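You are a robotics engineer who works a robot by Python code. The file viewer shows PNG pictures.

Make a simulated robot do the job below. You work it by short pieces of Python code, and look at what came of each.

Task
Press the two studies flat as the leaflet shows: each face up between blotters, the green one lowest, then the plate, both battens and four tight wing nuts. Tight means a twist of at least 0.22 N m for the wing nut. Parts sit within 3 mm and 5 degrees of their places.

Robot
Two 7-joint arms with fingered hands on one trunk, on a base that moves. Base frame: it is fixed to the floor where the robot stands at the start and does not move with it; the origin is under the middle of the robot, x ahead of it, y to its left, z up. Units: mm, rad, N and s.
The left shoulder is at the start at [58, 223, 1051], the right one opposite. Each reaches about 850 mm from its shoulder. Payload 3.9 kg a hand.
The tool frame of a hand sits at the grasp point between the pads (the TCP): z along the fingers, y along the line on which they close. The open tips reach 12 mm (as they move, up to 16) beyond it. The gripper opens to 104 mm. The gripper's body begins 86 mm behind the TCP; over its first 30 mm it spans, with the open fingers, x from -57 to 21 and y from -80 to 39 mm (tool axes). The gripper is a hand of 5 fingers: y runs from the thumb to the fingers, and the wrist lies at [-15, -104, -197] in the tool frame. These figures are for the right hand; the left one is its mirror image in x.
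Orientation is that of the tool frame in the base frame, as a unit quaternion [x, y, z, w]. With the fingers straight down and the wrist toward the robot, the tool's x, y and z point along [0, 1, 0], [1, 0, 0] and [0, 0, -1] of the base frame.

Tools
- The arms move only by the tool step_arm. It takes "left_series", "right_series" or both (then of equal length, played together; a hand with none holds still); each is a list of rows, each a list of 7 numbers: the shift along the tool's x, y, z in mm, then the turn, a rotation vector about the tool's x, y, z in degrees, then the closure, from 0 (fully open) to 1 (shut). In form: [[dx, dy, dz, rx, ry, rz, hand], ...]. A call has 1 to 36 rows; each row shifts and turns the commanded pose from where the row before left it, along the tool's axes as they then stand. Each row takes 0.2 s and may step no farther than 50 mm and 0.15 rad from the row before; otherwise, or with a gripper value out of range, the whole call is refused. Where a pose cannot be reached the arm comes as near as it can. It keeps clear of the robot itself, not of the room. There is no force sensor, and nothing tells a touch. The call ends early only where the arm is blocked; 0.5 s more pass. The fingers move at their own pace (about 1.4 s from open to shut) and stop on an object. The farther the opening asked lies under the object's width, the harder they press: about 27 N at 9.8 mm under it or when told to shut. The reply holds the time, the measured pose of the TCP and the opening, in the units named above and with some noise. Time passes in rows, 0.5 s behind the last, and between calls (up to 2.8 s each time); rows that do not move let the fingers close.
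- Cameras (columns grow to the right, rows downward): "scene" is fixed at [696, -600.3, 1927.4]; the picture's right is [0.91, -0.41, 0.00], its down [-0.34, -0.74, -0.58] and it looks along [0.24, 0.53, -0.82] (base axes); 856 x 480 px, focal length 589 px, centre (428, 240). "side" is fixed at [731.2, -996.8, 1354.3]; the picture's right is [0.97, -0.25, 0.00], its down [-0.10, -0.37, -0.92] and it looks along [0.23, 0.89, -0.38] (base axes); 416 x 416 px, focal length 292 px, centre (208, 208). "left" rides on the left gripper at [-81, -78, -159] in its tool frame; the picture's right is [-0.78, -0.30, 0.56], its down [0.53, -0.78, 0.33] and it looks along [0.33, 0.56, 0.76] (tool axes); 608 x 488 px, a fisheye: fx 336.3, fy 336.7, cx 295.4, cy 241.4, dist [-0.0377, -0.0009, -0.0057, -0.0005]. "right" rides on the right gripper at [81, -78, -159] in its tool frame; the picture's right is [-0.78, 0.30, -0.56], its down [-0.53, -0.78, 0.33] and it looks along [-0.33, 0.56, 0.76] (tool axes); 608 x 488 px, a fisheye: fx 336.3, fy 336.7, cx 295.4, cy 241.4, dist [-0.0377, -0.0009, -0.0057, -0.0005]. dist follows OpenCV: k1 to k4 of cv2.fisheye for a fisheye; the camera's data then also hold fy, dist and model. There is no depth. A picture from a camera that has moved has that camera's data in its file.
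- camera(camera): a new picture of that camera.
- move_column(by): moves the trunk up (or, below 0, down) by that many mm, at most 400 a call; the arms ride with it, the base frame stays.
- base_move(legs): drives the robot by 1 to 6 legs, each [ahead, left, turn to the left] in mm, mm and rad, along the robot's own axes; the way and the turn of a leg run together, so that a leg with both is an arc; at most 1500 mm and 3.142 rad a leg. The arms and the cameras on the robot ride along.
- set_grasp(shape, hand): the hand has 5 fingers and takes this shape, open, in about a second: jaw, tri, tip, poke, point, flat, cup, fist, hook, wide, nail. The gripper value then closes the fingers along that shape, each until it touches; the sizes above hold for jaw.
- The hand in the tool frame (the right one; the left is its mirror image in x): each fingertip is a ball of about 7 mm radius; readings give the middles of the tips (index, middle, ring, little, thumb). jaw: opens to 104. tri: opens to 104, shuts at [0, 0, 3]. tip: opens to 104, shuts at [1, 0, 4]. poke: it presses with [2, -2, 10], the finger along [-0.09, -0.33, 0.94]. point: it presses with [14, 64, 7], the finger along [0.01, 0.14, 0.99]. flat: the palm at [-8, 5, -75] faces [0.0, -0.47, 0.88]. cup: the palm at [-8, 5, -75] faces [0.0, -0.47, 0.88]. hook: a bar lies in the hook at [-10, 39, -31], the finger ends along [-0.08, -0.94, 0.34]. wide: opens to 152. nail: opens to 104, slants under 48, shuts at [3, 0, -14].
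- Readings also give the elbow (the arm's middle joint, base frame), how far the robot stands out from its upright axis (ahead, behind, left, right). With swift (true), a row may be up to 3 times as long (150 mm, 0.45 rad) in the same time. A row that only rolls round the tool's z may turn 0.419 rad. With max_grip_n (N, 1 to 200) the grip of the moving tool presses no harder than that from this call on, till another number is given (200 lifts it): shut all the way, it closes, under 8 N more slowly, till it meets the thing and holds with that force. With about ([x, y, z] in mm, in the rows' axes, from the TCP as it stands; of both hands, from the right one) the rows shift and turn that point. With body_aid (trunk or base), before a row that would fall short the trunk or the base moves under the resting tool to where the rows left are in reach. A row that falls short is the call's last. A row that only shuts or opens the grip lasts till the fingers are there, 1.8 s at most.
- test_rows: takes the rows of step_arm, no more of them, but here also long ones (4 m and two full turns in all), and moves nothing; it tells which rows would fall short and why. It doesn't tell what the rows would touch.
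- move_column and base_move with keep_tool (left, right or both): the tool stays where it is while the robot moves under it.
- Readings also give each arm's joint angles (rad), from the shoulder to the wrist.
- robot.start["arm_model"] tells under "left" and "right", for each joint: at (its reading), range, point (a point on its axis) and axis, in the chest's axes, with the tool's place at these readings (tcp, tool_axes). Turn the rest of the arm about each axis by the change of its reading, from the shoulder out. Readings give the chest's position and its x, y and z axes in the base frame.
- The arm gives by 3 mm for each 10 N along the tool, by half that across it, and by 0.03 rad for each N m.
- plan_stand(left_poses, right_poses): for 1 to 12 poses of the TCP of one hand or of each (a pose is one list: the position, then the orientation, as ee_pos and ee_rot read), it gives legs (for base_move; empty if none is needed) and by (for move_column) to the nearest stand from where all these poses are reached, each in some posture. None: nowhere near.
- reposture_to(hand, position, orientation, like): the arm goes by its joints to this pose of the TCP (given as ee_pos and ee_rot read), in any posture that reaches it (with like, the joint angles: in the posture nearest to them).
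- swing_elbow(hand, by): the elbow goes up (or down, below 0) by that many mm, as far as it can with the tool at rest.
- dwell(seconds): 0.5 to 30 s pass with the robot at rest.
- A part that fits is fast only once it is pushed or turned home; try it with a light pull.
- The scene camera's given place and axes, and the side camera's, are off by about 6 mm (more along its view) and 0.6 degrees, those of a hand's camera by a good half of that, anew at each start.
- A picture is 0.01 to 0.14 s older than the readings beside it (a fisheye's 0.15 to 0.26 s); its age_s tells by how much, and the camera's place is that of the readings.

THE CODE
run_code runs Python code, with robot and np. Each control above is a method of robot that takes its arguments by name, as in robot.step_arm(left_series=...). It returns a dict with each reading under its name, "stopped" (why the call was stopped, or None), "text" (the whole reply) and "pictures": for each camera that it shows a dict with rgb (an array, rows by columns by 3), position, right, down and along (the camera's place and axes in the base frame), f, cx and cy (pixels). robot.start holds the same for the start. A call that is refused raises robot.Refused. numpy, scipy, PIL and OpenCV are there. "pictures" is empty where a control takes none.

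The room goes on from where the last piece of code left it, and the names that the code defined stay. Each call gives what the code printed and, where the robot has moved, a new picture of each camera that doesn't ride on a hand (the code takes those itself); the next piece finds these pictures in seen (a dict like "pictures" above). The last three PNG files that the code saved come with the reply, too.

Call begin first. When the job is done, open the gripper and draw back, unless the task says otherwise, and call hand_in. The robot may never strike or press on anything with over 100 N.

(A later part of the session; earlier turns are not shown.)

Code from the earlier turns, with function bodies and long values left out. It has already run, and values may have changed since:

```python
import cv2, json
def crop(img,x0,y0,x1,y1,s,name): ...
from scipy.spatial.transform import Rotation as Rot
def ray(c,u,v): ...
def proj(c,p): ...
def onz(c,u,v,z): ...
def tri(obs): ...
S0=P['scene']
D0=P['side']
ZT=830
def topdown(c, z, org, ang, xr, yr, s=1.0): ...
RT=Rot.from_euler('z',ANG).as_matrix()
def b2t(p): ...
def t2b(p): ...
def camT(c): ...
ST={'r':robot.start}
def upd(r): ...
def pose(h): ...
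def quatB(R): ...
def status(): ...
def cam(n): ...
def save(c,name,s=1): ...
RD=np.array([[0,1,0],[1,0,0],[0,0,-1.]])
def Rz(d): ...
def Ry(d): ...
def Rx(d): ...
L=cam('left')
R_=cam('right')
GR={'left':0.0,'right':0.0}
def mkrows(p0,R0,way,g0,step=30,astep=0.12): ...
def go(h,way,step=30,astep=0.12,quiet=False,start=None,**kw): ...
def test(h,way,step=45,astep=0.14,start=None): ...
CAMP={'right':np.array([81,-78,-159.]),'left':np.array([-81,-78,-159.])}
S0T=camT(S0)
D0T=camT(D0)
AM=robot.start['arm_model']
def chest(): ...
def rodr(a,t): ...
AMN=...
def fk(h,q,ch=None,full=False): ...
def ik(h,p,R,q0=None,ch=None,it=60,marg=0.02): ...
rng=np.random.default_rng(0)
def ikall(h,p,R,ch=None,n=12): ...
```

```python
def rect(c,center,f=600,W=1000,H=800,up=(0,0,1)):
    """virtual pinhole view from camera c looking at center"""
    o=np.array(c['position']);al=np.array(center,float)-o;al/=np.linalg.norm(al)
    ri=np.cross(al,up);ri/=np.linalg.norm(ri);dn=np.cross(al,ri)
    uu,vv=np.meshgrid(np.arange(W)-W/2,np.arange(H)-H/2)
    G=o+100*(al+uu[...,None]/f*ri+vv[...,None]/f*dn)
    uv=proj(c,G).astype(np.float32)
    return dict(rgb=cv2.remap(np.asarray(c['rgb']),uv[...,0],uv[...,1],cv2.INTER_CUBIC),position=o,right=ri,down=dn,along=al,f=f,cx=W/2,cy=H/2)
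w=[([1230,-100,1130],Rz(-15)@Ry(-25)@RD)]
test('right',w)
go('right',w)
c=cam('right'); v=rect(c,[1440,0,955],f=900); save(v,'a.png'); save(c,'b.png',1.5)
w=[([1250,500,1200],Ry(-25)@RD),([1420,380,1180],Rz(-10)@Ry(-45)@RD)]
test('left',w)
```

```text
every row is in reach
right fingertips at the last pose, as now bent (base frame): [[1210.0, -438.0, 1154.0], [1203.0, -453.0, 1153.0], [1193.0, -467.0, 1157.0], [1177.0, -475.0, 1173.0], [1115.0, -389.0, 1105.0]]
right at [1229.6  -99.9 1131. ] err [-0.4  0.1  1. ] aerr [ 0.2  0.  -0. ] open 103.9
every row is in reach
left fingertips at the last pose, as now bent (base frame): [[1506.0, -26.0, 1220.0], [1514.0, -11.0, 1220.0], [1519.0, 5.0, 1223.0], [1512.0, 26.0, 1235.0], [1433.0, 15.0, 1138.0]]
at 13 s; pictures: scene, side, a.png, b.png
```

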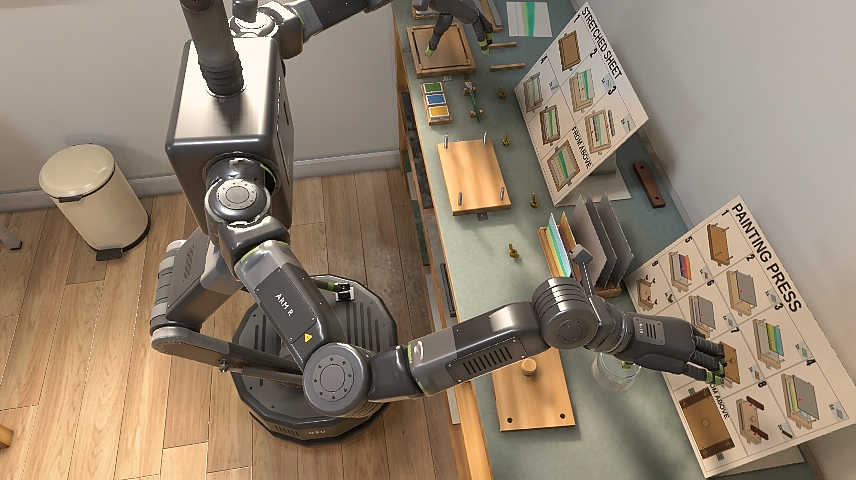

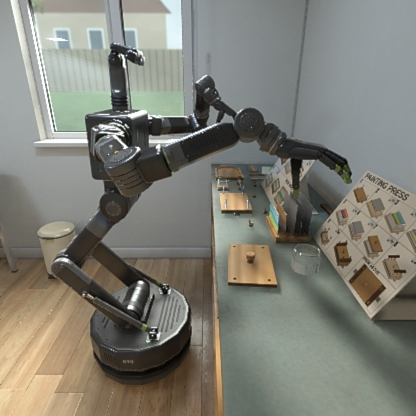

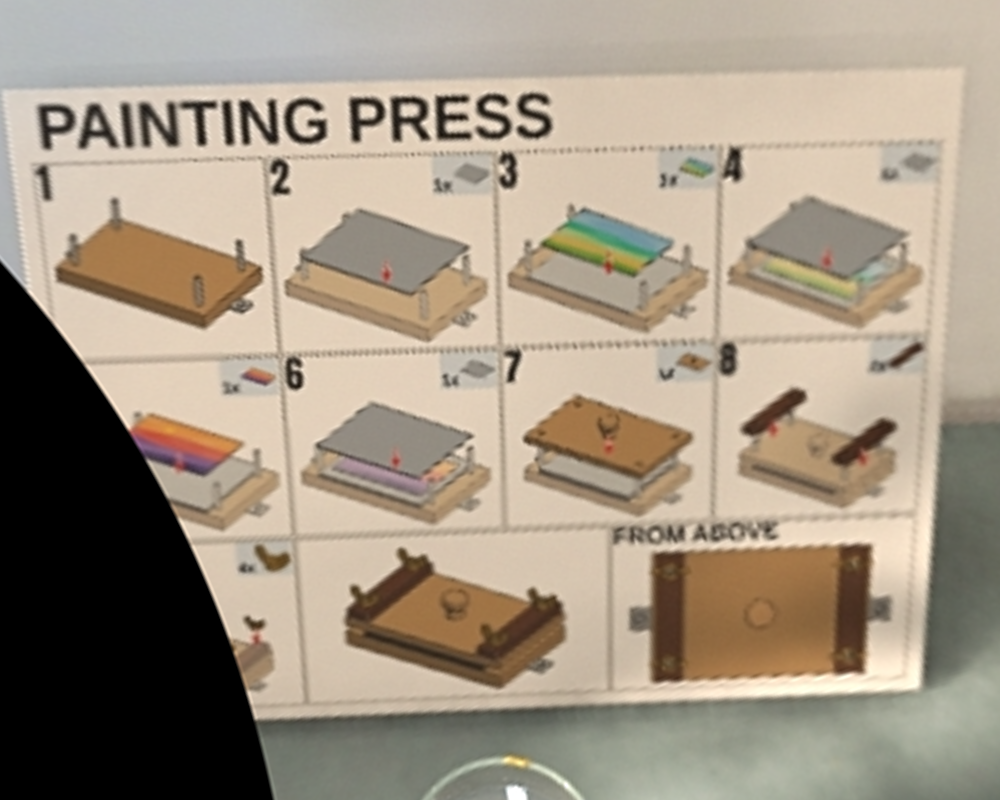

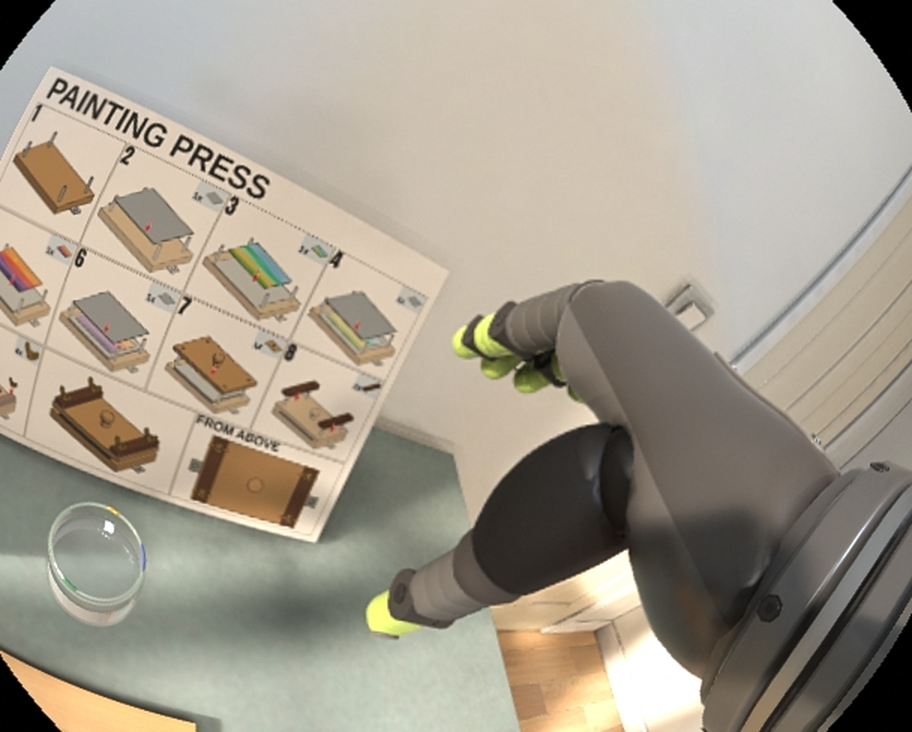

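```python
go('right',([1050,50,1150],Rz(0)@Ry(-10)@RD))
# find left pose with camera far ahead
best=[]
for tilt in (20,30,40):
  for yaw in (-30,-15,0,15):
    for a in (1300,1350,1400):
        R=Rz(yaw)@Ry(-tilt)@RD; pos=np.array([a,380,1180.])
        q,e,an=ik('left',pos,R)
        if e<1 and an<1: print(tilt,yaw,a,'cam',pos+R@CAMP['left'],np.round(q,2).tolist())
im=topdown(D0T,ZT,(0,0),0,(900,1650),(-500,1500),0.7); save(im,'a.png')
```

```text
right at [1048.6   51.3 1150. ] err [-1.4  1.3 -0. ] aerr [-0.  -0.1 -0.2] open 103.9
20 -30 1300 cam [1148.9  373.7 1302.7] [1.6, 0.06, -0.93, 0.94, 0.89, -1.11, 0.28]
20 -30 1350 cam [1198.9  373.7 1302.7] [1.73, -0.12, -0.88, 0.4, 1.0, -0.94, -0.03]
20 -15 1300 cam [1155.7  334.8 1302.7] [1.63, 0.02, -1.02, 0.98, 0.68, -1.22, 0.63]
20 -15 1350 cam [1205.7  334.8 1302.7] [1.72, -0.14, -0.98, 0.51, 0.75, -1.01, 0.41]
20 0 1300 cam [1172.3  299.  1302.7] [1.69, -0.06, -1.11, 0.9, 0.55, -1.35, 0.89]
20 0 1350 cam [1222.3  299.  1302.7] [1.79, -0.27, -1.06, 0.33, 0.59, -1.07, 0.69]
20 15 1300 cam [1197.6  268.7 1302.7] [1.75, -0.21, -1.18, 0.67, 0.48, -1.45, 1.07]
30 -30 1300 cam [1132.2  383.4 1278.7] [1.51, 0.16, -0.95, 1.16, 0.77, -0.98, 0.41]
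30 -30 1350 cam [1182.2  383.4 1278.7] [1.58, 0.04, -0.93, 0.8, 0.88, -0.84, 0.19]
30 -15 1300 cam [1137.   339.8 1278.7] [1.55, 0.11, -1.05, 1.18, 0.51, -1.14, 0.77]
30 -15 1350 cam [1187.   339.8 1278.7] [1.6, -0.0, -1.03, 0.85, 0.56, -0.96, 0.63]
30 0 1300 cam [1153.   299.  1278.7] [1.62, 0.01, -1.15, 1.1, 0.38, -1.32, 1.02]
30 0 1350 cam [1203.   299.  1278.7] [1.66, -0.11, -1.13, 0.75, 0.39, -1.11, 0.92]
30 15 1300 cam [1178.9  263.7 1278.7] [1.69, -0.14, -1.24, 0.89, 0.32, -1.47, 1.2]
30 15 1350 cam [1228.9  263.7 1278.7] [1.75, -0.33, -1.2, 0.37, 0.33, -1.17, 1.09]
40 -30 1300 cam [1119.2  390.8 1251.7] [1.42, 0.22, -0.97, 1.3, 0.6, -0.83, 0.55]
40 -30 1350 cam [1169.2  390.8 1251.7] [1.49, 0.13, -0.96, 0.99, 0.73, -0.68, 0.36]
40 -30 1400 cam [1219.2  390.8 1251.7] [1.6, -0.05, -0.93, 0.5, 1.04, -0.51, -0.05]
40 -15 1300 cam [1122.6  343.7 1251.7] [1.47, 0.16, -1.07, 1.33, 0.31, -1.05, 0.91]
40 -15 1350 cam [1172.6  343.7 1251.7] [1.51, 0.07, -1.05, 1.04, 0.34, -0.88, 0.81]
40 -15 1400 cam [1222.6  343.7 1251.7] [1.59, -0.07, -1.03, 0.61, 0.44, -0.65, 0.65]
40 0 1300 cam [1138.   299.  1251.7] [1.55, 0.06, -1.2, 1.24, 0.18, -1.29, 1.15]
40 0 1350 cam [1188.   299.  1251.7] [1.58, -0.03, -1.17, 0.94, 0.18, -1.09, 1.09]
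40 0 1400 cam [1238.   299.  1251.7] [1.66, -0.22, -1.14, 0.44, 0.21, -0.8, 1.0]
40 15 1300 cam [1164.5  259.8 1251.7] [1.64, -0.1, -1.3, 1.03, 0.15, -1.48, 1.3]
40 15 1350 cam [1214.5  259.8 1251.7] [1.66, -0.22, -1.28, 0.66, 0.13, -1.24, 1.25]
at 15 s; pictures: scene, side, a.png
```

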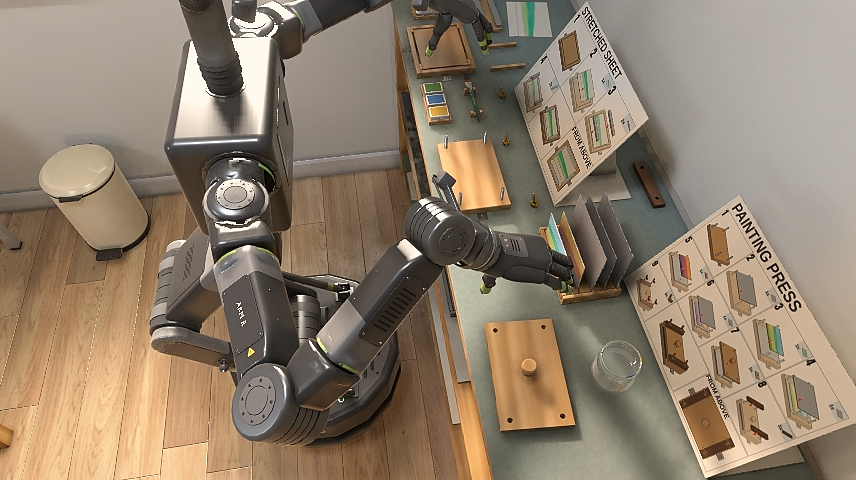

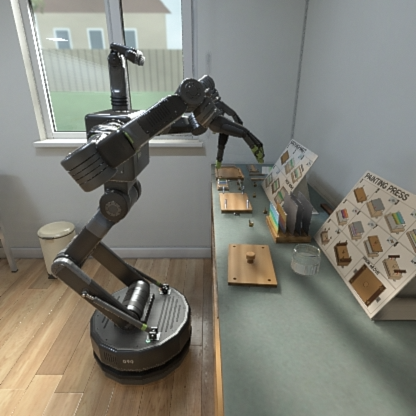

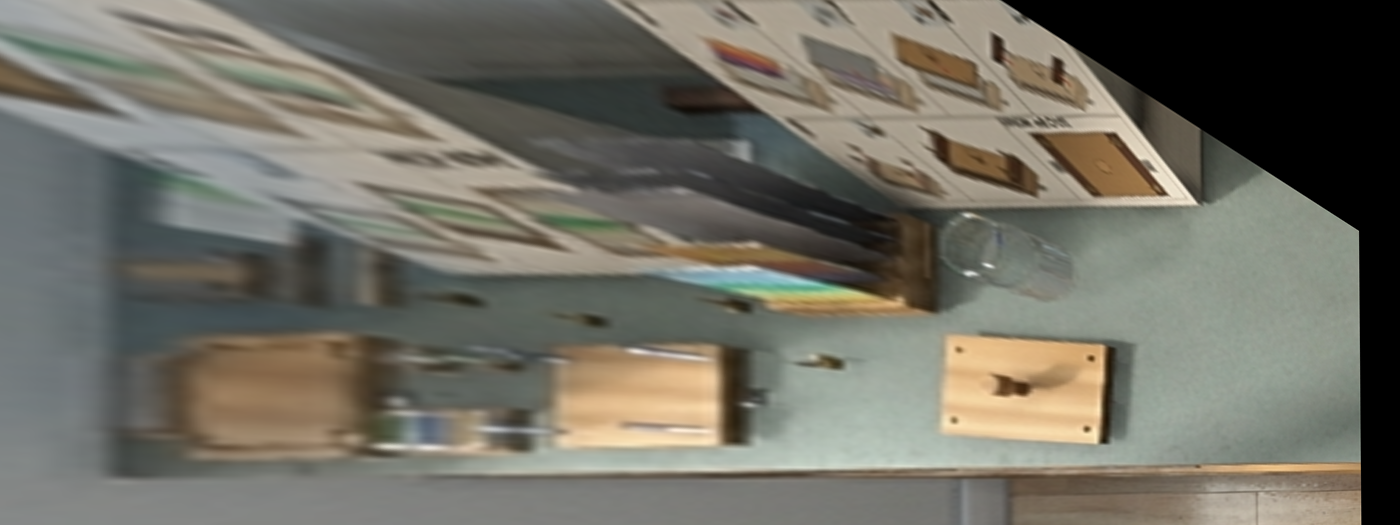

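```python
w=[([1200,500,1200],Ry(-20)@RD),([1350,340,1150],Rz(0)@Ry(-28)@RD)]
test('left',w); go('left',w)
c=cam('left'); save(c,'a.png',1.6); print(c['position'])
save(rect(c,[1450,500,850],f=700),'b.png')
status()
```

```text
every row is in reach
left fingertips at the last pose, as now bent (base frame): [[1441.0, -42.0, 1176.0], [1446.0, -26.0, 1175.0], [1450.0, -9.0, 1179.0], [1443.0, 8.0, 1195.0], [1342.0, -9.0, 1122.0]]
left at [1350.5  338.7 1153.3] err [ 0.5 -1.3  3.3] aerr [-0.2  0.3 -0.3] open 103.7
[1207.4  258.  1256. ]
t 19.6 robotT [610.8 445. ] hd -0.038 chest [ 591.4  441.5 1179.9] pitch 2.1 travel [-294.0, 97.0]
left [1350.5  338.7 1153.3] y [0.886, -0.003, 0.464] z [0.464, -0.004, -0.886] open 103.7 jaw q [1.74, -0.23, -1.38, 0.54, 0.61, -1.01, 1.0] elb [ 942.9  560.6 1222.2]
right [1050.5   51.5 1150.1] y [0.985, -0.002, 0.172] z [0.172, -0.002, -0.985] open 103.9 jaw q [1.47, 1.38, -0.9, 2.01, -1.81, 1.38, -2.58] elb [ 687.9 -101.5 1180.3]
at 20 s; pictures: scene, side, a.png, b.png
```

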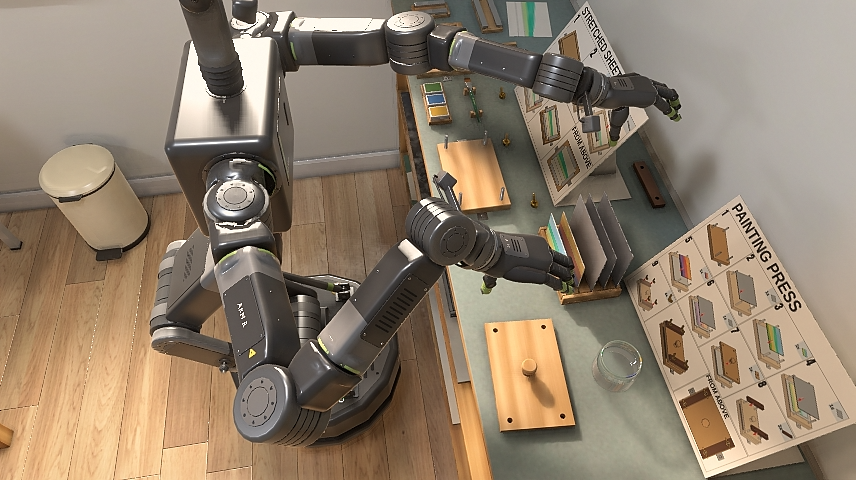

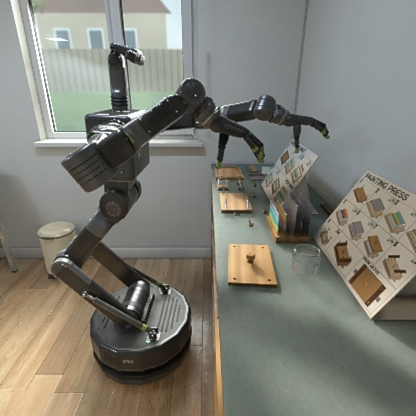

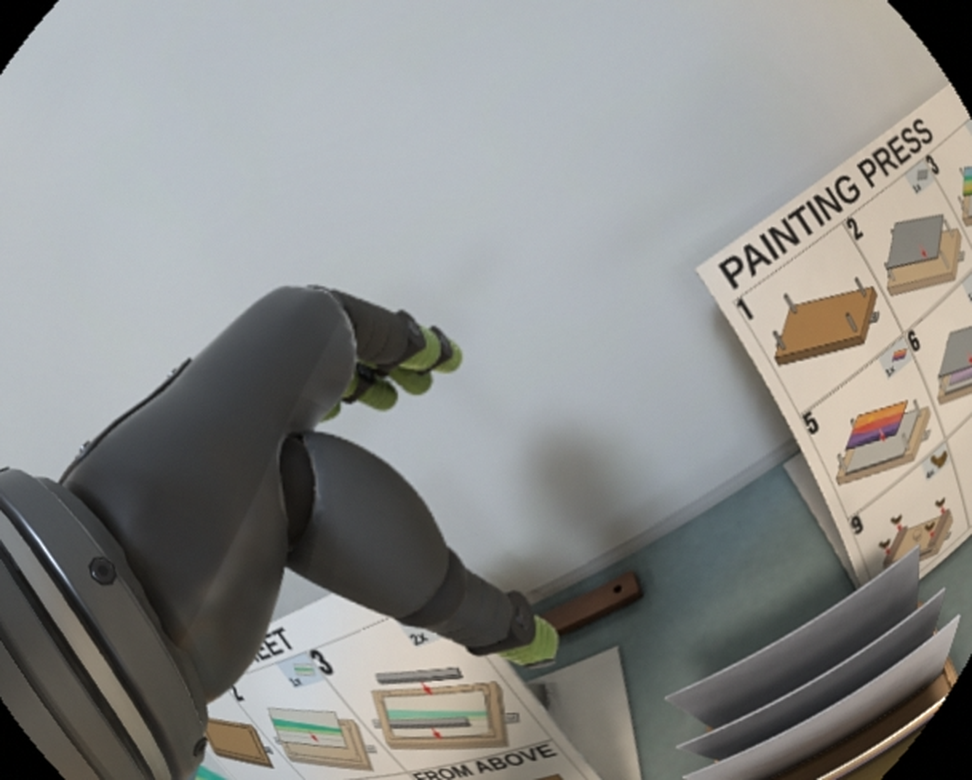

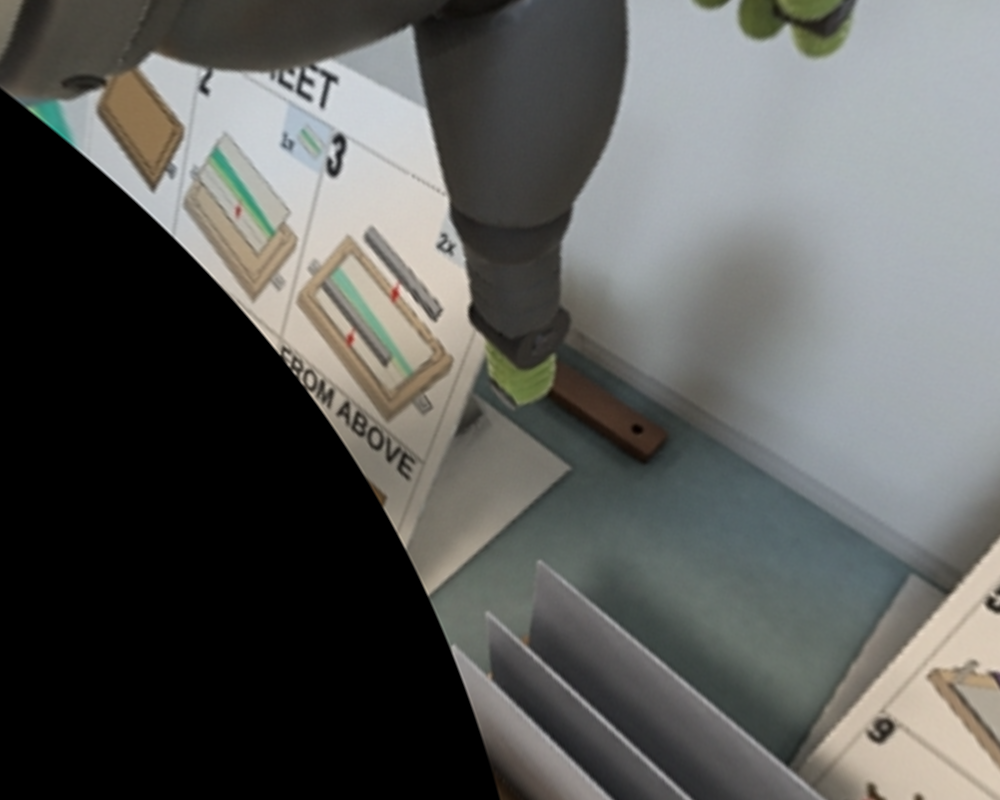

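```python
go('left',[([1200,500,1200],Ry(-20)@RD),([1080,630,1160],Ry(-10)@RD)])
upd(robot.base_move(legs=[[0,300,0.038]])); status()
w=[([1300,1130,1160],Rz(-10)@Ry(-20)@RD)]
test('left',w)
```

```text
left at [1075.7  631.9 1156.2] err [-4.3  1.9 -3.8] aerr [ 0.1 -0.6  0.1] open 103.7
t 25.3 robotT [616.3 746.7] hd -0.002 chest [ 595.6  745.3 1179.2] pitch 2.1 travel [-294.0, 97.0]
left [1076.6  948.2 1155.9] y [0.982, 0.033, 0.184] z [0.184, 0.01, -0.983] open 103.7 jaw q [1.84, 0.96, -1.28, 2.14, 1.17, -1.6, 1.16] elb [ 833.2 1224.5 1232. ]
right [1069.2  368.1 1150.9] y [0.984, 0.033, 0.174] z [0.174, 0.005, -0.985] open 103.9 jaw q [1.52, 1.39, -0.95, 2.0, -1.8, 1.36, -2.58] elb [ 710.   204.3 1183.2]
every row is in reach
left fingertips at the last pose, as now bent (base frame): [[1599.0, 726.0, 1177.0], [1607.0, 741.0, 1176.0], [1614.0, 757.0, 1180.0], [1612.0, 774.0, 1197.0], [1501.0, 779.0, 1138.0]]
at 25 s; pictures: scene, side
```

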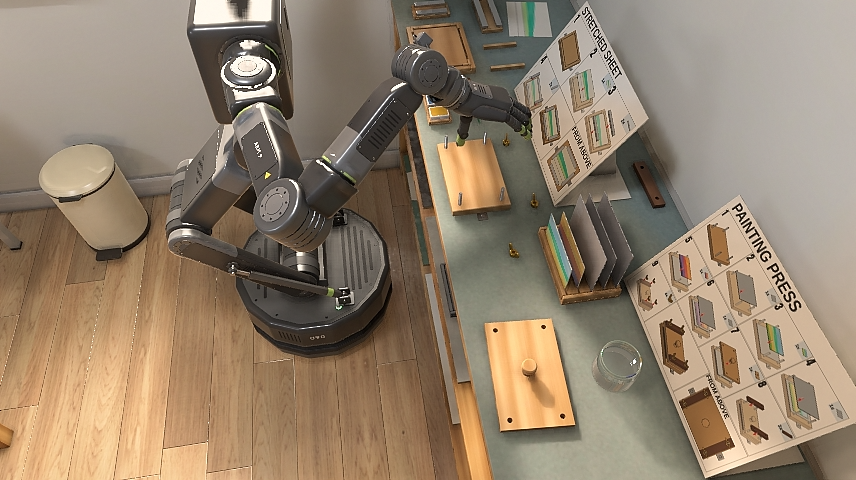

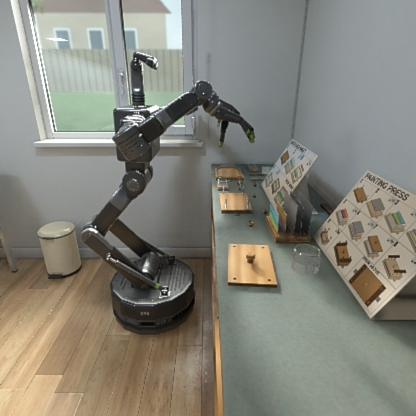

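```python
print(onz(S0T,140,196,0),onz(S0T,390,169,0), onz(D0T,110,258,0))
o,d=ray(D0T,150,147); print('sill',[o+d*(b-o[1])/d[1] for b in (1300,1400)])
go('left',([1300,1000,1160],Rz(-10)@Ry(-20)@RD)); status()
c=cam('left'); save(c,'a.png',1.6); print(c['position'])
```

```text
[-118.4 1366.    -0. ] [ 943.6 1348.1    0. ] [ 110.3 1364.8    0. ]
sill [array([ 538.5, 1300. ,  958.9]), array([ 517.9, 1400. ,  939.8])]
left at [1301.  1002.9 1161. ] err [1.  2.9 1. ] aerr [ 0.   0.2 -0.1] open 103.7
t 27.3 robotT [616.3 746.9] hd -0.002 chest [ 597.7  747.5 1180.3] pitch 2.1 travel [-294.0, 97.0]
left [1301.  1002.9 1161. ] y [0.926, -0.165, 0.338] z [0.333, -0.059, -0.941] open 103.7 jaw q [1.7, 0.76, -1.29, 1.31, 1.17, -1.0, 0.43] elb [ 886.  1180.7 1209.7]
right [1070.   369.8 1150.5] y [0.984, 0.032, 0.174] z [0.174, 0.0, -0.985] open 103.9 jaw q [1.51, 1.39, -0.95, 2.0, -1.8, 1.36, -2.58] elb [ 706.4  205.3 1182.7]
[1161.2  946.1 1284.9]
at 27 s; pictures: scene, side, a.png
```

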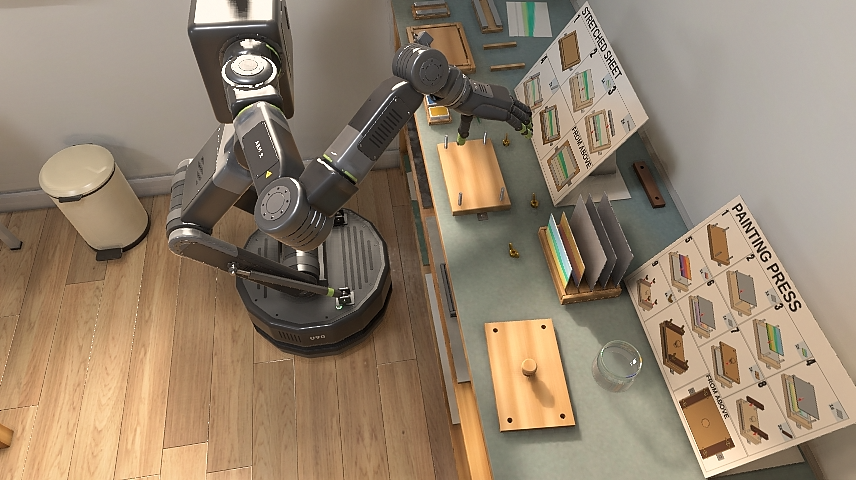

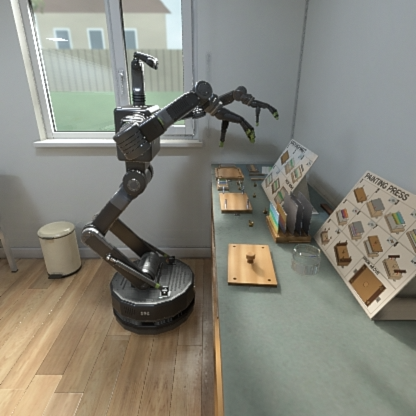

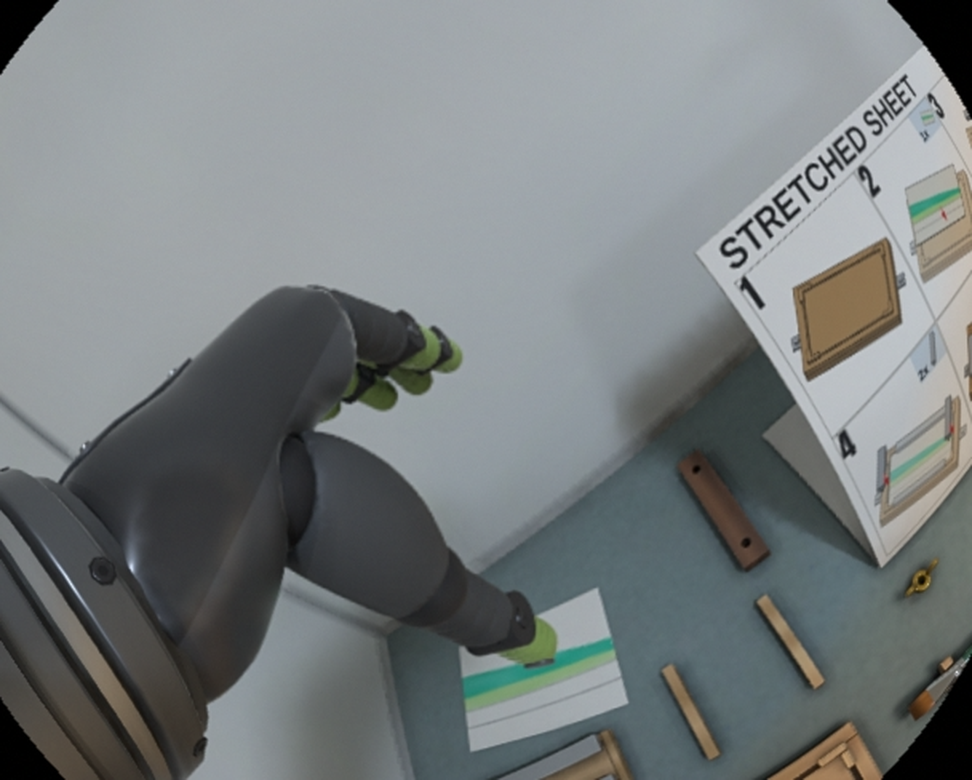

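```python
B2a=c
go('left',([1230,1060,1060],Rz(5)@Ry(-10)@RD)); 
B2b=cam('left'); 
def td(c,z,ar,br,s,name=None,grid=50):
    im=topdown(c,z,(0,0),0,ar,br,s).copy()
    if grid:
        for a in np.arange(np.ceil(ar[0]/grid)*grid,ar[1],grid):
            y=int(round((ar[1]-a)*s)); cv2.line(im,(0,y),(12,y),(255,0,0),1); cv2.putText(im,str(int(a)),(14,y+4),0,0.4,(255,0,0),1)
        for b in np.arange(np.ceil(br[0]/grid)*grid,br[1],grid):
            x=int(round((br[1]-b)*s)); cv2.line(im,(x,0),(x,12),(255,0,0),1); cv2.putText(im,str(int(b)),(x-12,24),0,0.4,(255,0,0),1)
    if name: save(im,name)
    return im
save(np.hstack([td(x,842,(1200,1580),(780,1080),2) for x in (B2a,B2b)]),'a.png')
save(B2b,'b.png',1.5)
status()
```

```text
left at [1229.9 1059.5 1059.2] err [-0.1 -0.5 -0.8] aerr [-0.  -0.   0.3] open 103.7
t 29.0 robotT [616.3 746.9] hd -0.002 chest [ 597.9  747.1 1176.7] pitch 2.2 travel [-294.0, 97.0]
left [1229.9 1059.5 1059.2] y [0.98, 0.091, 0.174] z [0.173, 0.015, -0.985] open 103.7 jaw q [1.61, 0.96, -1.39, 1.61, 1.0, -1.15, 0.82] elb [ 841.9 1228.8 1184.1]
right [1069.7  369.9 1150.9] y [0.984, 0.033, 0.175] z [0.175, 0.002, -0.985] open 103.9 jaw q [1.52, 1.39, -0.94, 2.0, -1.8, 1.37, -2.59] elb [ 714.4  202.8 1181.9]
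at 29 s; pictures: scene, side, a.png, b.png
```

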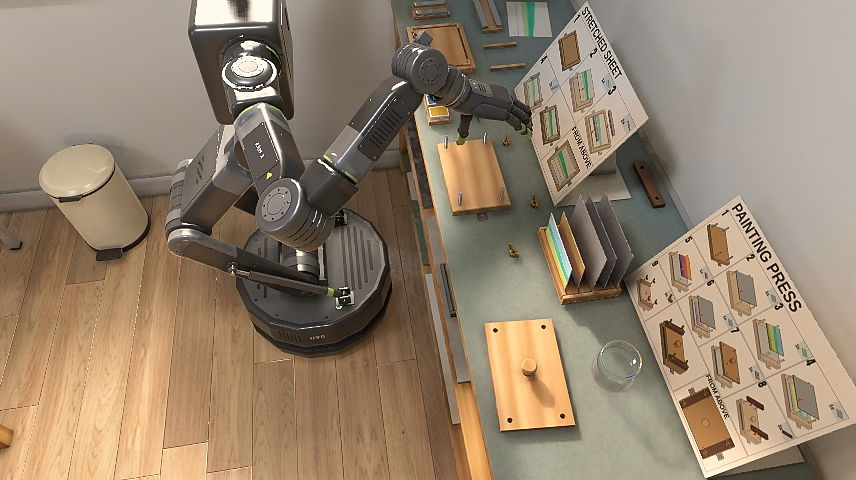

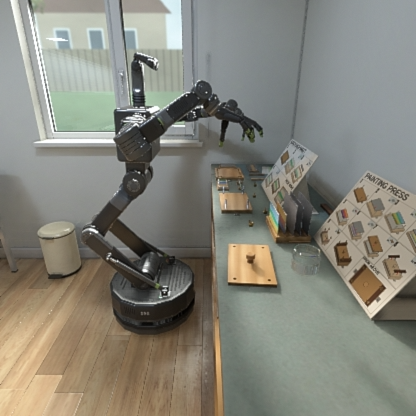

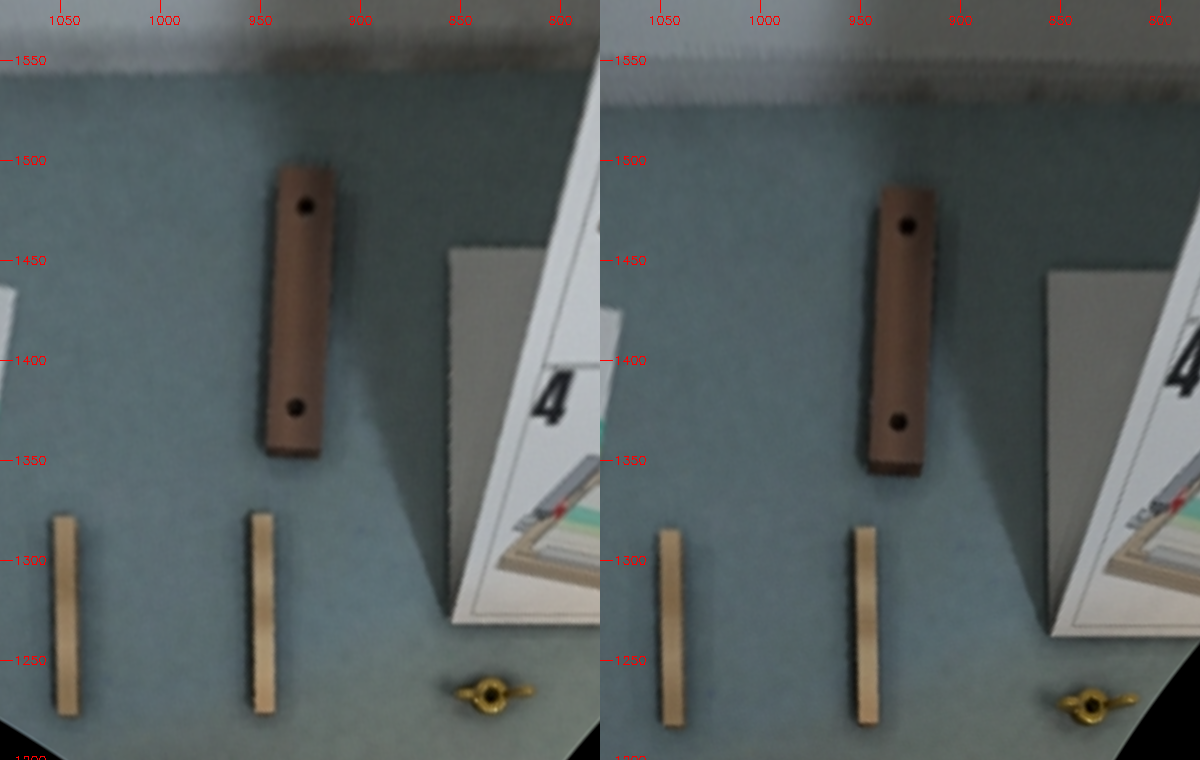

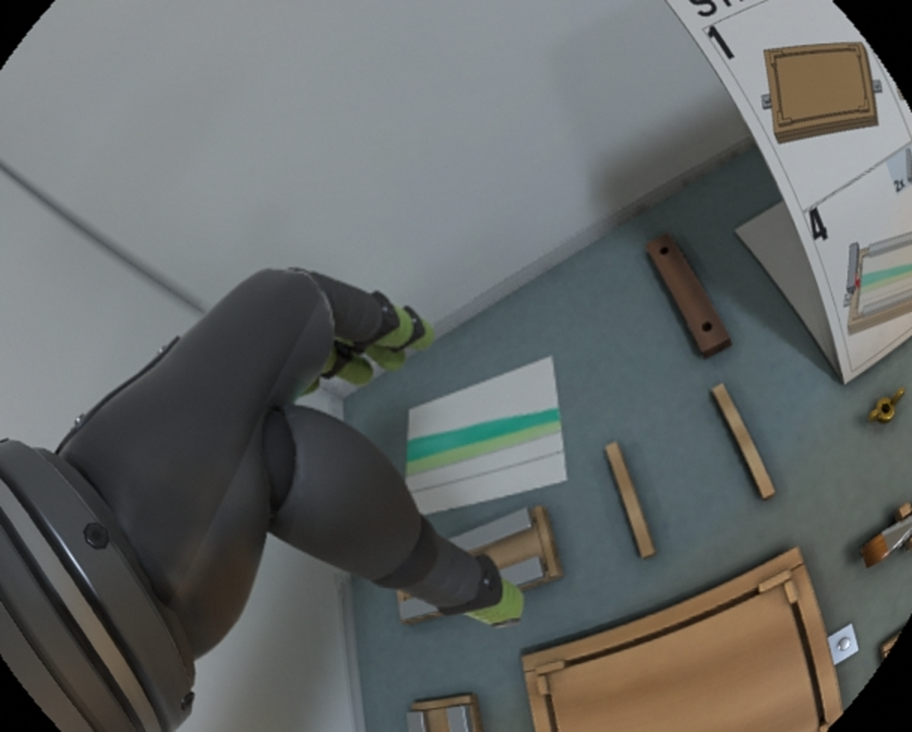

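```python
go('left',[([1250,950,1160],Ry(-15)@RD),([1100,880,1160],Ry(-10)@RD)])
upd(robot.base_move(legs=[[0,-350,0],[0,-300,0]])); status()
def shot(h,wait=0.5):
    if wait: upd(robot.dwell(seconds=wait))
    c=cam(h); c['tcp']=pose(h); c['hand']=h; return c
go('right',([1100,-140,1050],RD))
c=shot('right'); save(c,'a.png',1.5)
p,R=pose('right'); print(R.T@(c['position']-p), np.round(R.T@c['right'],4).tolist(),np.round(R.T@c['down'],4).tolist(),np.round(R.T@c['along'],4).tolist())
for i in range(4):
    c=shot('right'); p,R=pose('right'); print(np.round(p,2).tolist(),np.round(c['position'],2).tolist(),np.round(c['along'],4).tolist(), np.round(R.T@(c['position']-p),2).tolist(),np.round(R.T@c['along'],4).tolist())
```

```text
left at [1097.9  881.  1160.1] err [-2.1  1.   0.1] aerr [ 0.1 -0.1 -0.4] open 103.7
t 36.6 robotT [610.4  98. ] hd -0.006 chest [ 593.3   94.4 1180.3] pitch 2.1 travel [-294.0, 97.0]
left [1094.8  226.7 1160.1] y [0.985, -0.009, 0.175] z [0.175, 0.001, -0.985] open 103.7 jaw q [1.82, 0.74, -1.28, 2.03, 1.12, -1.64, 1.21] elb [ 883.9  520.1 1240.5]
right [1063.4 -284.2 1150.9] y [0.984, 0.026, 0.175] z [0.175, 0.001, -0.985] open 103.9 jaw q [1.51, 1.39, -0.95, 2.0, -1.8, 1.36, -2.58] elb [ 702.4 -447.6 1183. ]
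right at [1100.9 -137.7 1051.4] err [0.9 2.3 1.4] aerr [ 0.  0. -0.] open 103.9
[  81.5  -77.1 -157.3] [-0.777, 0.297, -0.555] [-0.5344, -0.777, 0.3324] [-0.3326, 0.5549, 0.7625]
[1101.38, -137.69, 1051.2] [1024.25, -56.06, 1208.5] [0.5549, -0.3329, -0.7624] [81.61, -77.15, -157.3] [-0.3327, 0.5549, 0.7624]
[1101.38, -137.69, 1051.2] [1024.16, -56.08, 1208.6] [0.5549, -0.3328, -0.7624] [81.58, -77.24, -157.4] [-0.3327, 0.555, 0.7624]
[1101.28, -137.71, 1051.2] [1024.16, -56.08, 1208.6] [0.5549, -0.3329, -0.7624] [81.61, -77.15, -157.4] [-0.3327, 0.5549, 0.7624]
[1101.35, -137.59, 1051.2] [1024.16, -56.08, 1208.6] [0.5549, -0.3328, -0.7624] [81.48, -77.22, -157.4] [-0.3327, 0.555, 0.7624]
at 41 s; pictures: scene, side, a.png
```

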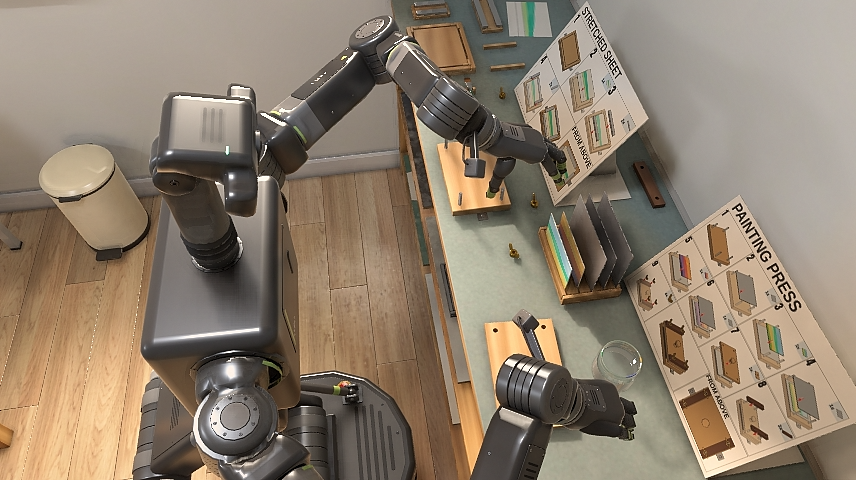

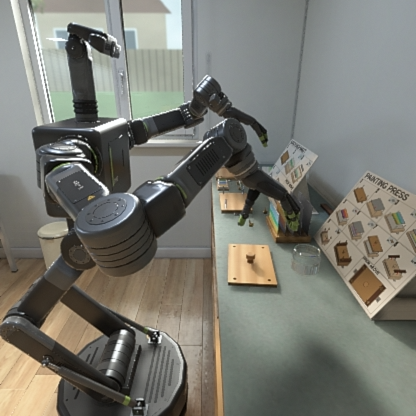

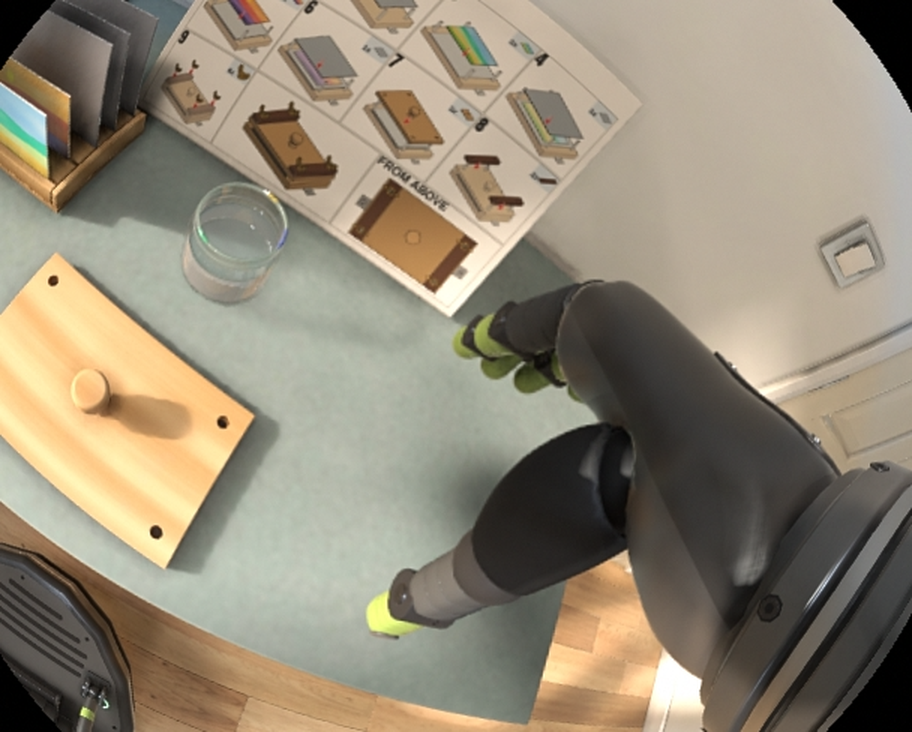

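```python
go('left',([1080,420,1160],Ry(-10)@RD))
CAL={'right':[],'left':[]}
poses=[([1050,-40,1050],RD),([1000,-60,980],RD),([1080,-20,970],Rz(15)@Ry(10)@RD),([1050,60,1060],Rz(-25)@RD),([1020,-100,1000],Rz(30)@RD),([980,20,1010],Rz(-10)@Ry(-15)@RD),([1090,-70,1020],Rx(20)@Ry(12)@RD),([1060,20,1120],Rx(-15)@RD),([1040,-30,960],Rz(-35)@Ry(5)@RD)]
for p,R in poses:
    q,e,a=ik('right',p,R)
    if e>1 or a>0.5: print('skip',p,e,a); continue
    go('right',(p,R)); CAL['right'].append(shot('right'))
def sheet(cs,name,s=0.7,nc=3):
    ims=[cv2.resize(np.asarray(c['rgb'] if isinstance(c,dict) else c),None,fx=s,fy=s,interpolation=cv2.INTER_AREA if s<1 else cv2.INTER_CUBIC) for c in cs]
    while len(ims)%nc: ims.append(np.zeros_like(ims[0]))
    save(np.vstack([np.hstack(ims[i:i+nc]) for i in range(0,len(ims),nc)]),name)
sheet(CAL['right'],'a.png')
```

```text
left at [1081.5  420.2 1160.2] err [1.5 0.2 0.2] aerr [-0.1  0.1 -0.2] open 103.7
right at [1051.6  -41.8 1049.1] err [ 1.6 -1.8 -0.9] aerr [-0.2 -0.  -0. ] open 103.9
right at [997.5 -61.1 979.1] err [-2.5 -1.1 -0.9] aerr [-0.1 -0.1  0.1] open 103.9
right at [1079.5  -20.5  971.2] err [-0.5 -0.5  1.2] aerr [0.3 0.1 0.3] open 103.9
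right at [1050.5   58.9 1059.8] err [ 0.5 -1.1 -0.2] aerr [-0.2  0.  -0.4] open 103.9
right at [1018.9  -98.3  998.5] err [-1.1  1.7 -1.5] aerr [ 0.2 -0.2  0.1] open 103.9
right at [ 980.4   20.1 1010.2] err [0.4 0.1 0.2] aerr [-0.3  0.2  0.1] open 103.9
right at [1091.9  -72.4 1021. ] err [ 1.9 -2.4  1. ] aerr [-0.1  0.2 -0.1] open 103.9
right at [1058.5   23.3 1118. ] err [-1.5  3.3 -2. ] aerr [-0.1 -0.3 -0.1] open 103.9
right at [1036.4  -31.7  960.7] err [-3.6 -1.7  0.7] aerr [-0.1  0.5 -0.1] open 103.9
at 64 s; pictures: scene, side, a.png
```

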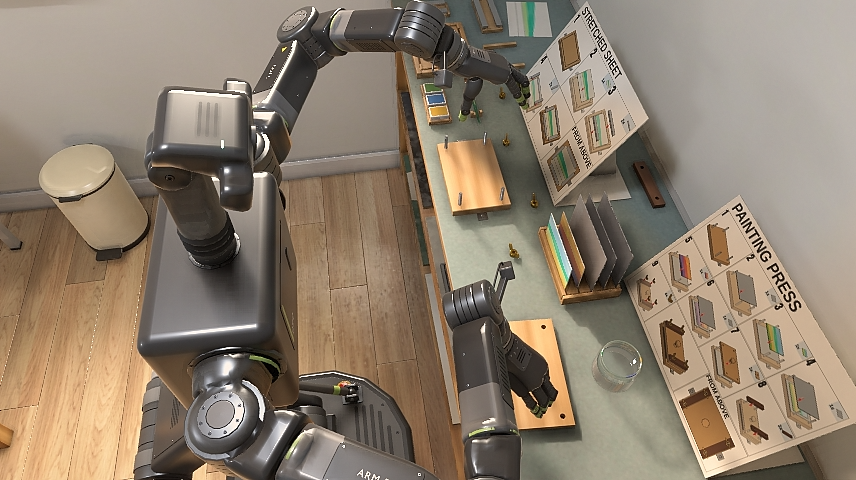

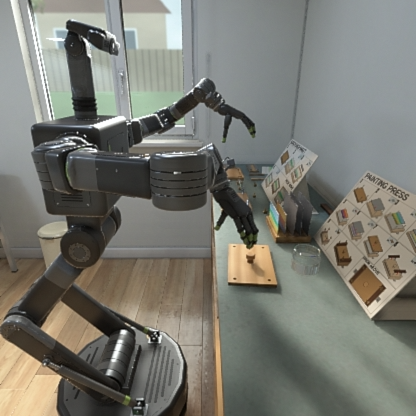

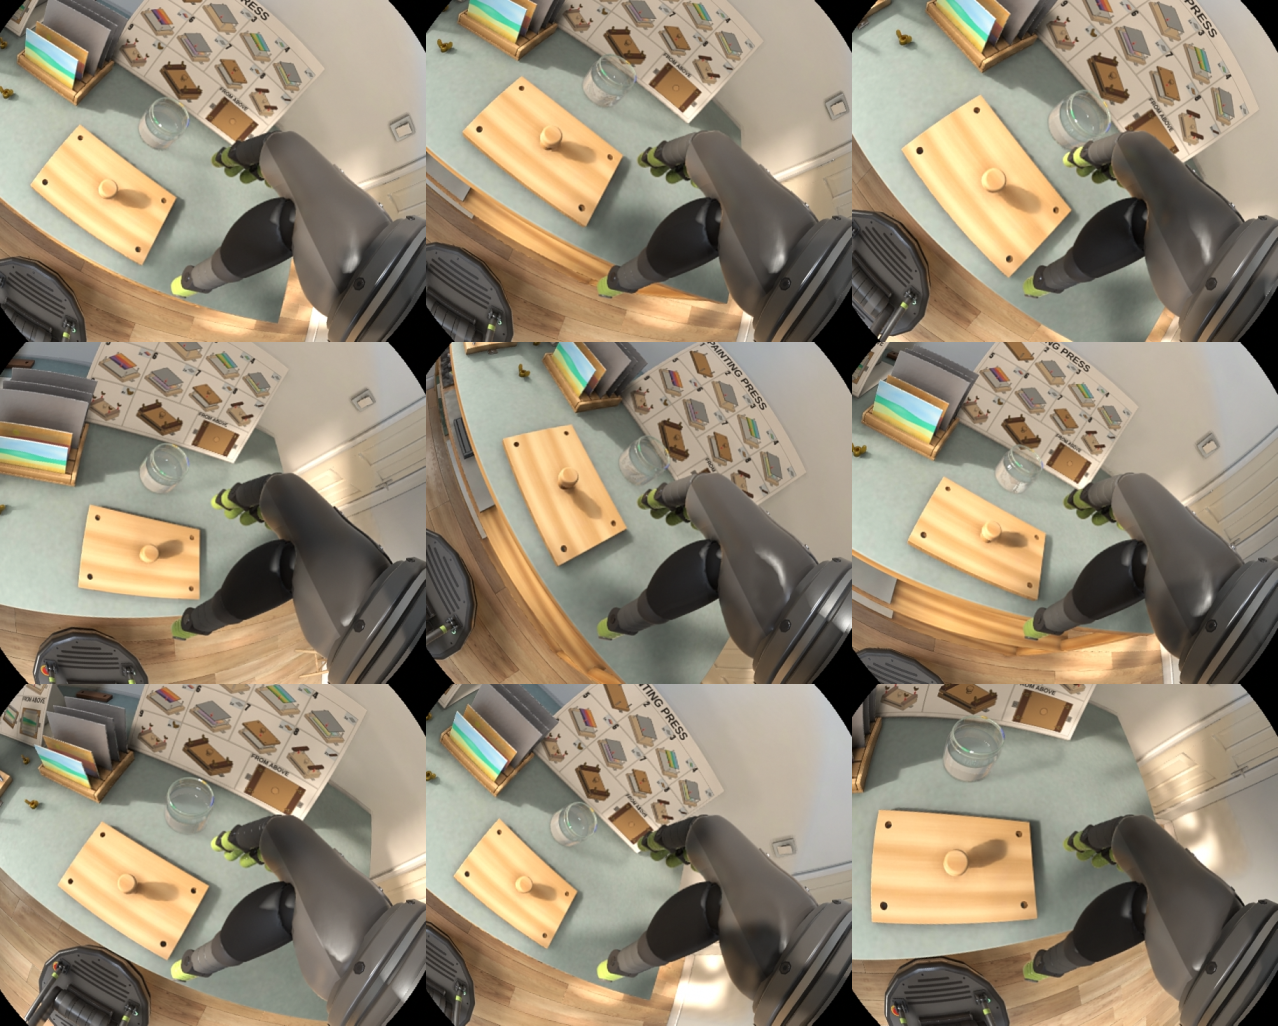

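```python
go('right',[([1040,-60,1080],RD),([1040,-330,1100],RD)])
poses=[([1050,100,1080],RD),([1000,100,990],RD),([1080,60,980],Rz(-15)@Ry(10)@RD),([1050,0,1060],Rz(10)@RD),([1020,140,1010],Rz(-30)@RD),([980,30,1010],Rz(0)@Ry(-15)@RD),([1080,110,1030],Rx(-20)@Ry(8)@RD),([1060,30,1120],Rx(12)@Ry(-8)@RD),([1040,80,970],Rz(20)@Ry(0)@RD)]
for p,R in poses:
    q,e,a=ik('left',p,R)
    if e>1 or a>0.5: print('skip',p,e,a); continue
    go('left',(p,R)); CAL['left'].append(shot('left'))
sheet(CAL['left'],'a.png')
for h in CAL:
    for c in CAL[h]:
        p,R=c['tcp']; print(h,R.T@(c['position']-p),np.round(R.T@c['along'],4).tolist())
```

```text
right at [1041.2 -330.9 1097.7] err [ 1.2 -0.9 -2.3] aerr [ 0.1 -0.6  0.1] open 103.9
left at [1049.9   99.5 1080.7] err [-0.1 -0.5  0.7] aerr [ 0.  -0.2  0.1] open 103.7
left at [1000.1  103.4  990.2] err [0.1 3.4 0.2] aerr [0.  0.  0.1] open 103.7
left at [1080.2   57.3  979.4] err [ 0.2 -2.7 -0.6] aerr [ 0.1 -0.2 -0. ] open 103.7
left at [1048.8   -0.4 1060.7] err [-1.2 -0.4  0.7] aerr [0.  0.3 0.2] open 103.7
left at [1020.7  140.  1009.9] err [ 0.7 -0.  -0.1] aerr [ 0.  -0.3  0. ] open 103.7
left at [ 980.2   30.  1010.1] err [0.2 0.  0.1] aerr [-0.2  0.2 -0. ] open 103.7
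left at [1080.8  111.5 1031.8] err [0.8 1.5 1.8] aerr [-0.1 -0.2 -0.1] open 103.7
left at [1059.    31.2 1119.4] err [-1.   1.2 -0.6] aerr [-0.2 -0.5 -0.1] open 103.7
left at [1041.4   79.9  969. ] err [ 1.4 -0.1 -1. ] aerr [ 0.3 -0.   0. ] open 103.7
right [  80.4  -77.2 -158.4] [-0.3332, 0.5544, 0.7626]
right [  78.7  -78.4 -158. ] [-0.3325, 0.5552, 0.7624]
right [  82.3  -77.1 -158.5] [-0.3353, 0.5562, 0.7603]
right [  82.7  -77.7 -157.9] [-0.334, 0.5556, 0.7614]
right [  81.6  -77.6 -160.4] [-0.3335, 0.5551, 0.7619]
right [  82.5  -77.1 -157.9] [-0.3345, 0.5553, 0.7614]
right [  82.9  -77.2 -156.5] [-0.3351, 0.5563, 0.7604]
right [  80.4  -77.8 -159.1] [-0.3339, 0.5525, 0.7636]
right [  82.6  -77.3 -159.7] [-0.3341, 0.5552, 0.7617]
left [ -81.4  -78.5 -158.7] [0.3362, 0.5568, 0.7595]
left [ -81.8  -77.7 -159. ] [0.3351, 0.5554, 0.761]
left [ -81.   -79.1 -160.4] [0.3345, 0.5568, 0.7604]
left [ -80.8  -77.7 -158.1] [0.3342, 0.5571, 0.7601]
left [ -80.3  -76.7 -158.7] [0.3332, 0.5574, 0.7604]
left [ -82.   -78.  -159.1] [0.3343, 0.5568, 0.7605]
left [ -80.6  -76.4 -158.4] [0.3323, 0.5563, 0.7617]
left [ -82.   -75.6 -158.4] [0.335, 0.5565, 0.7604]
left [ -80.6  -77.7 -158.9] [0.337, 0.556, 0.7598]
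at 89 s; pictures: scene, side, a.png
```

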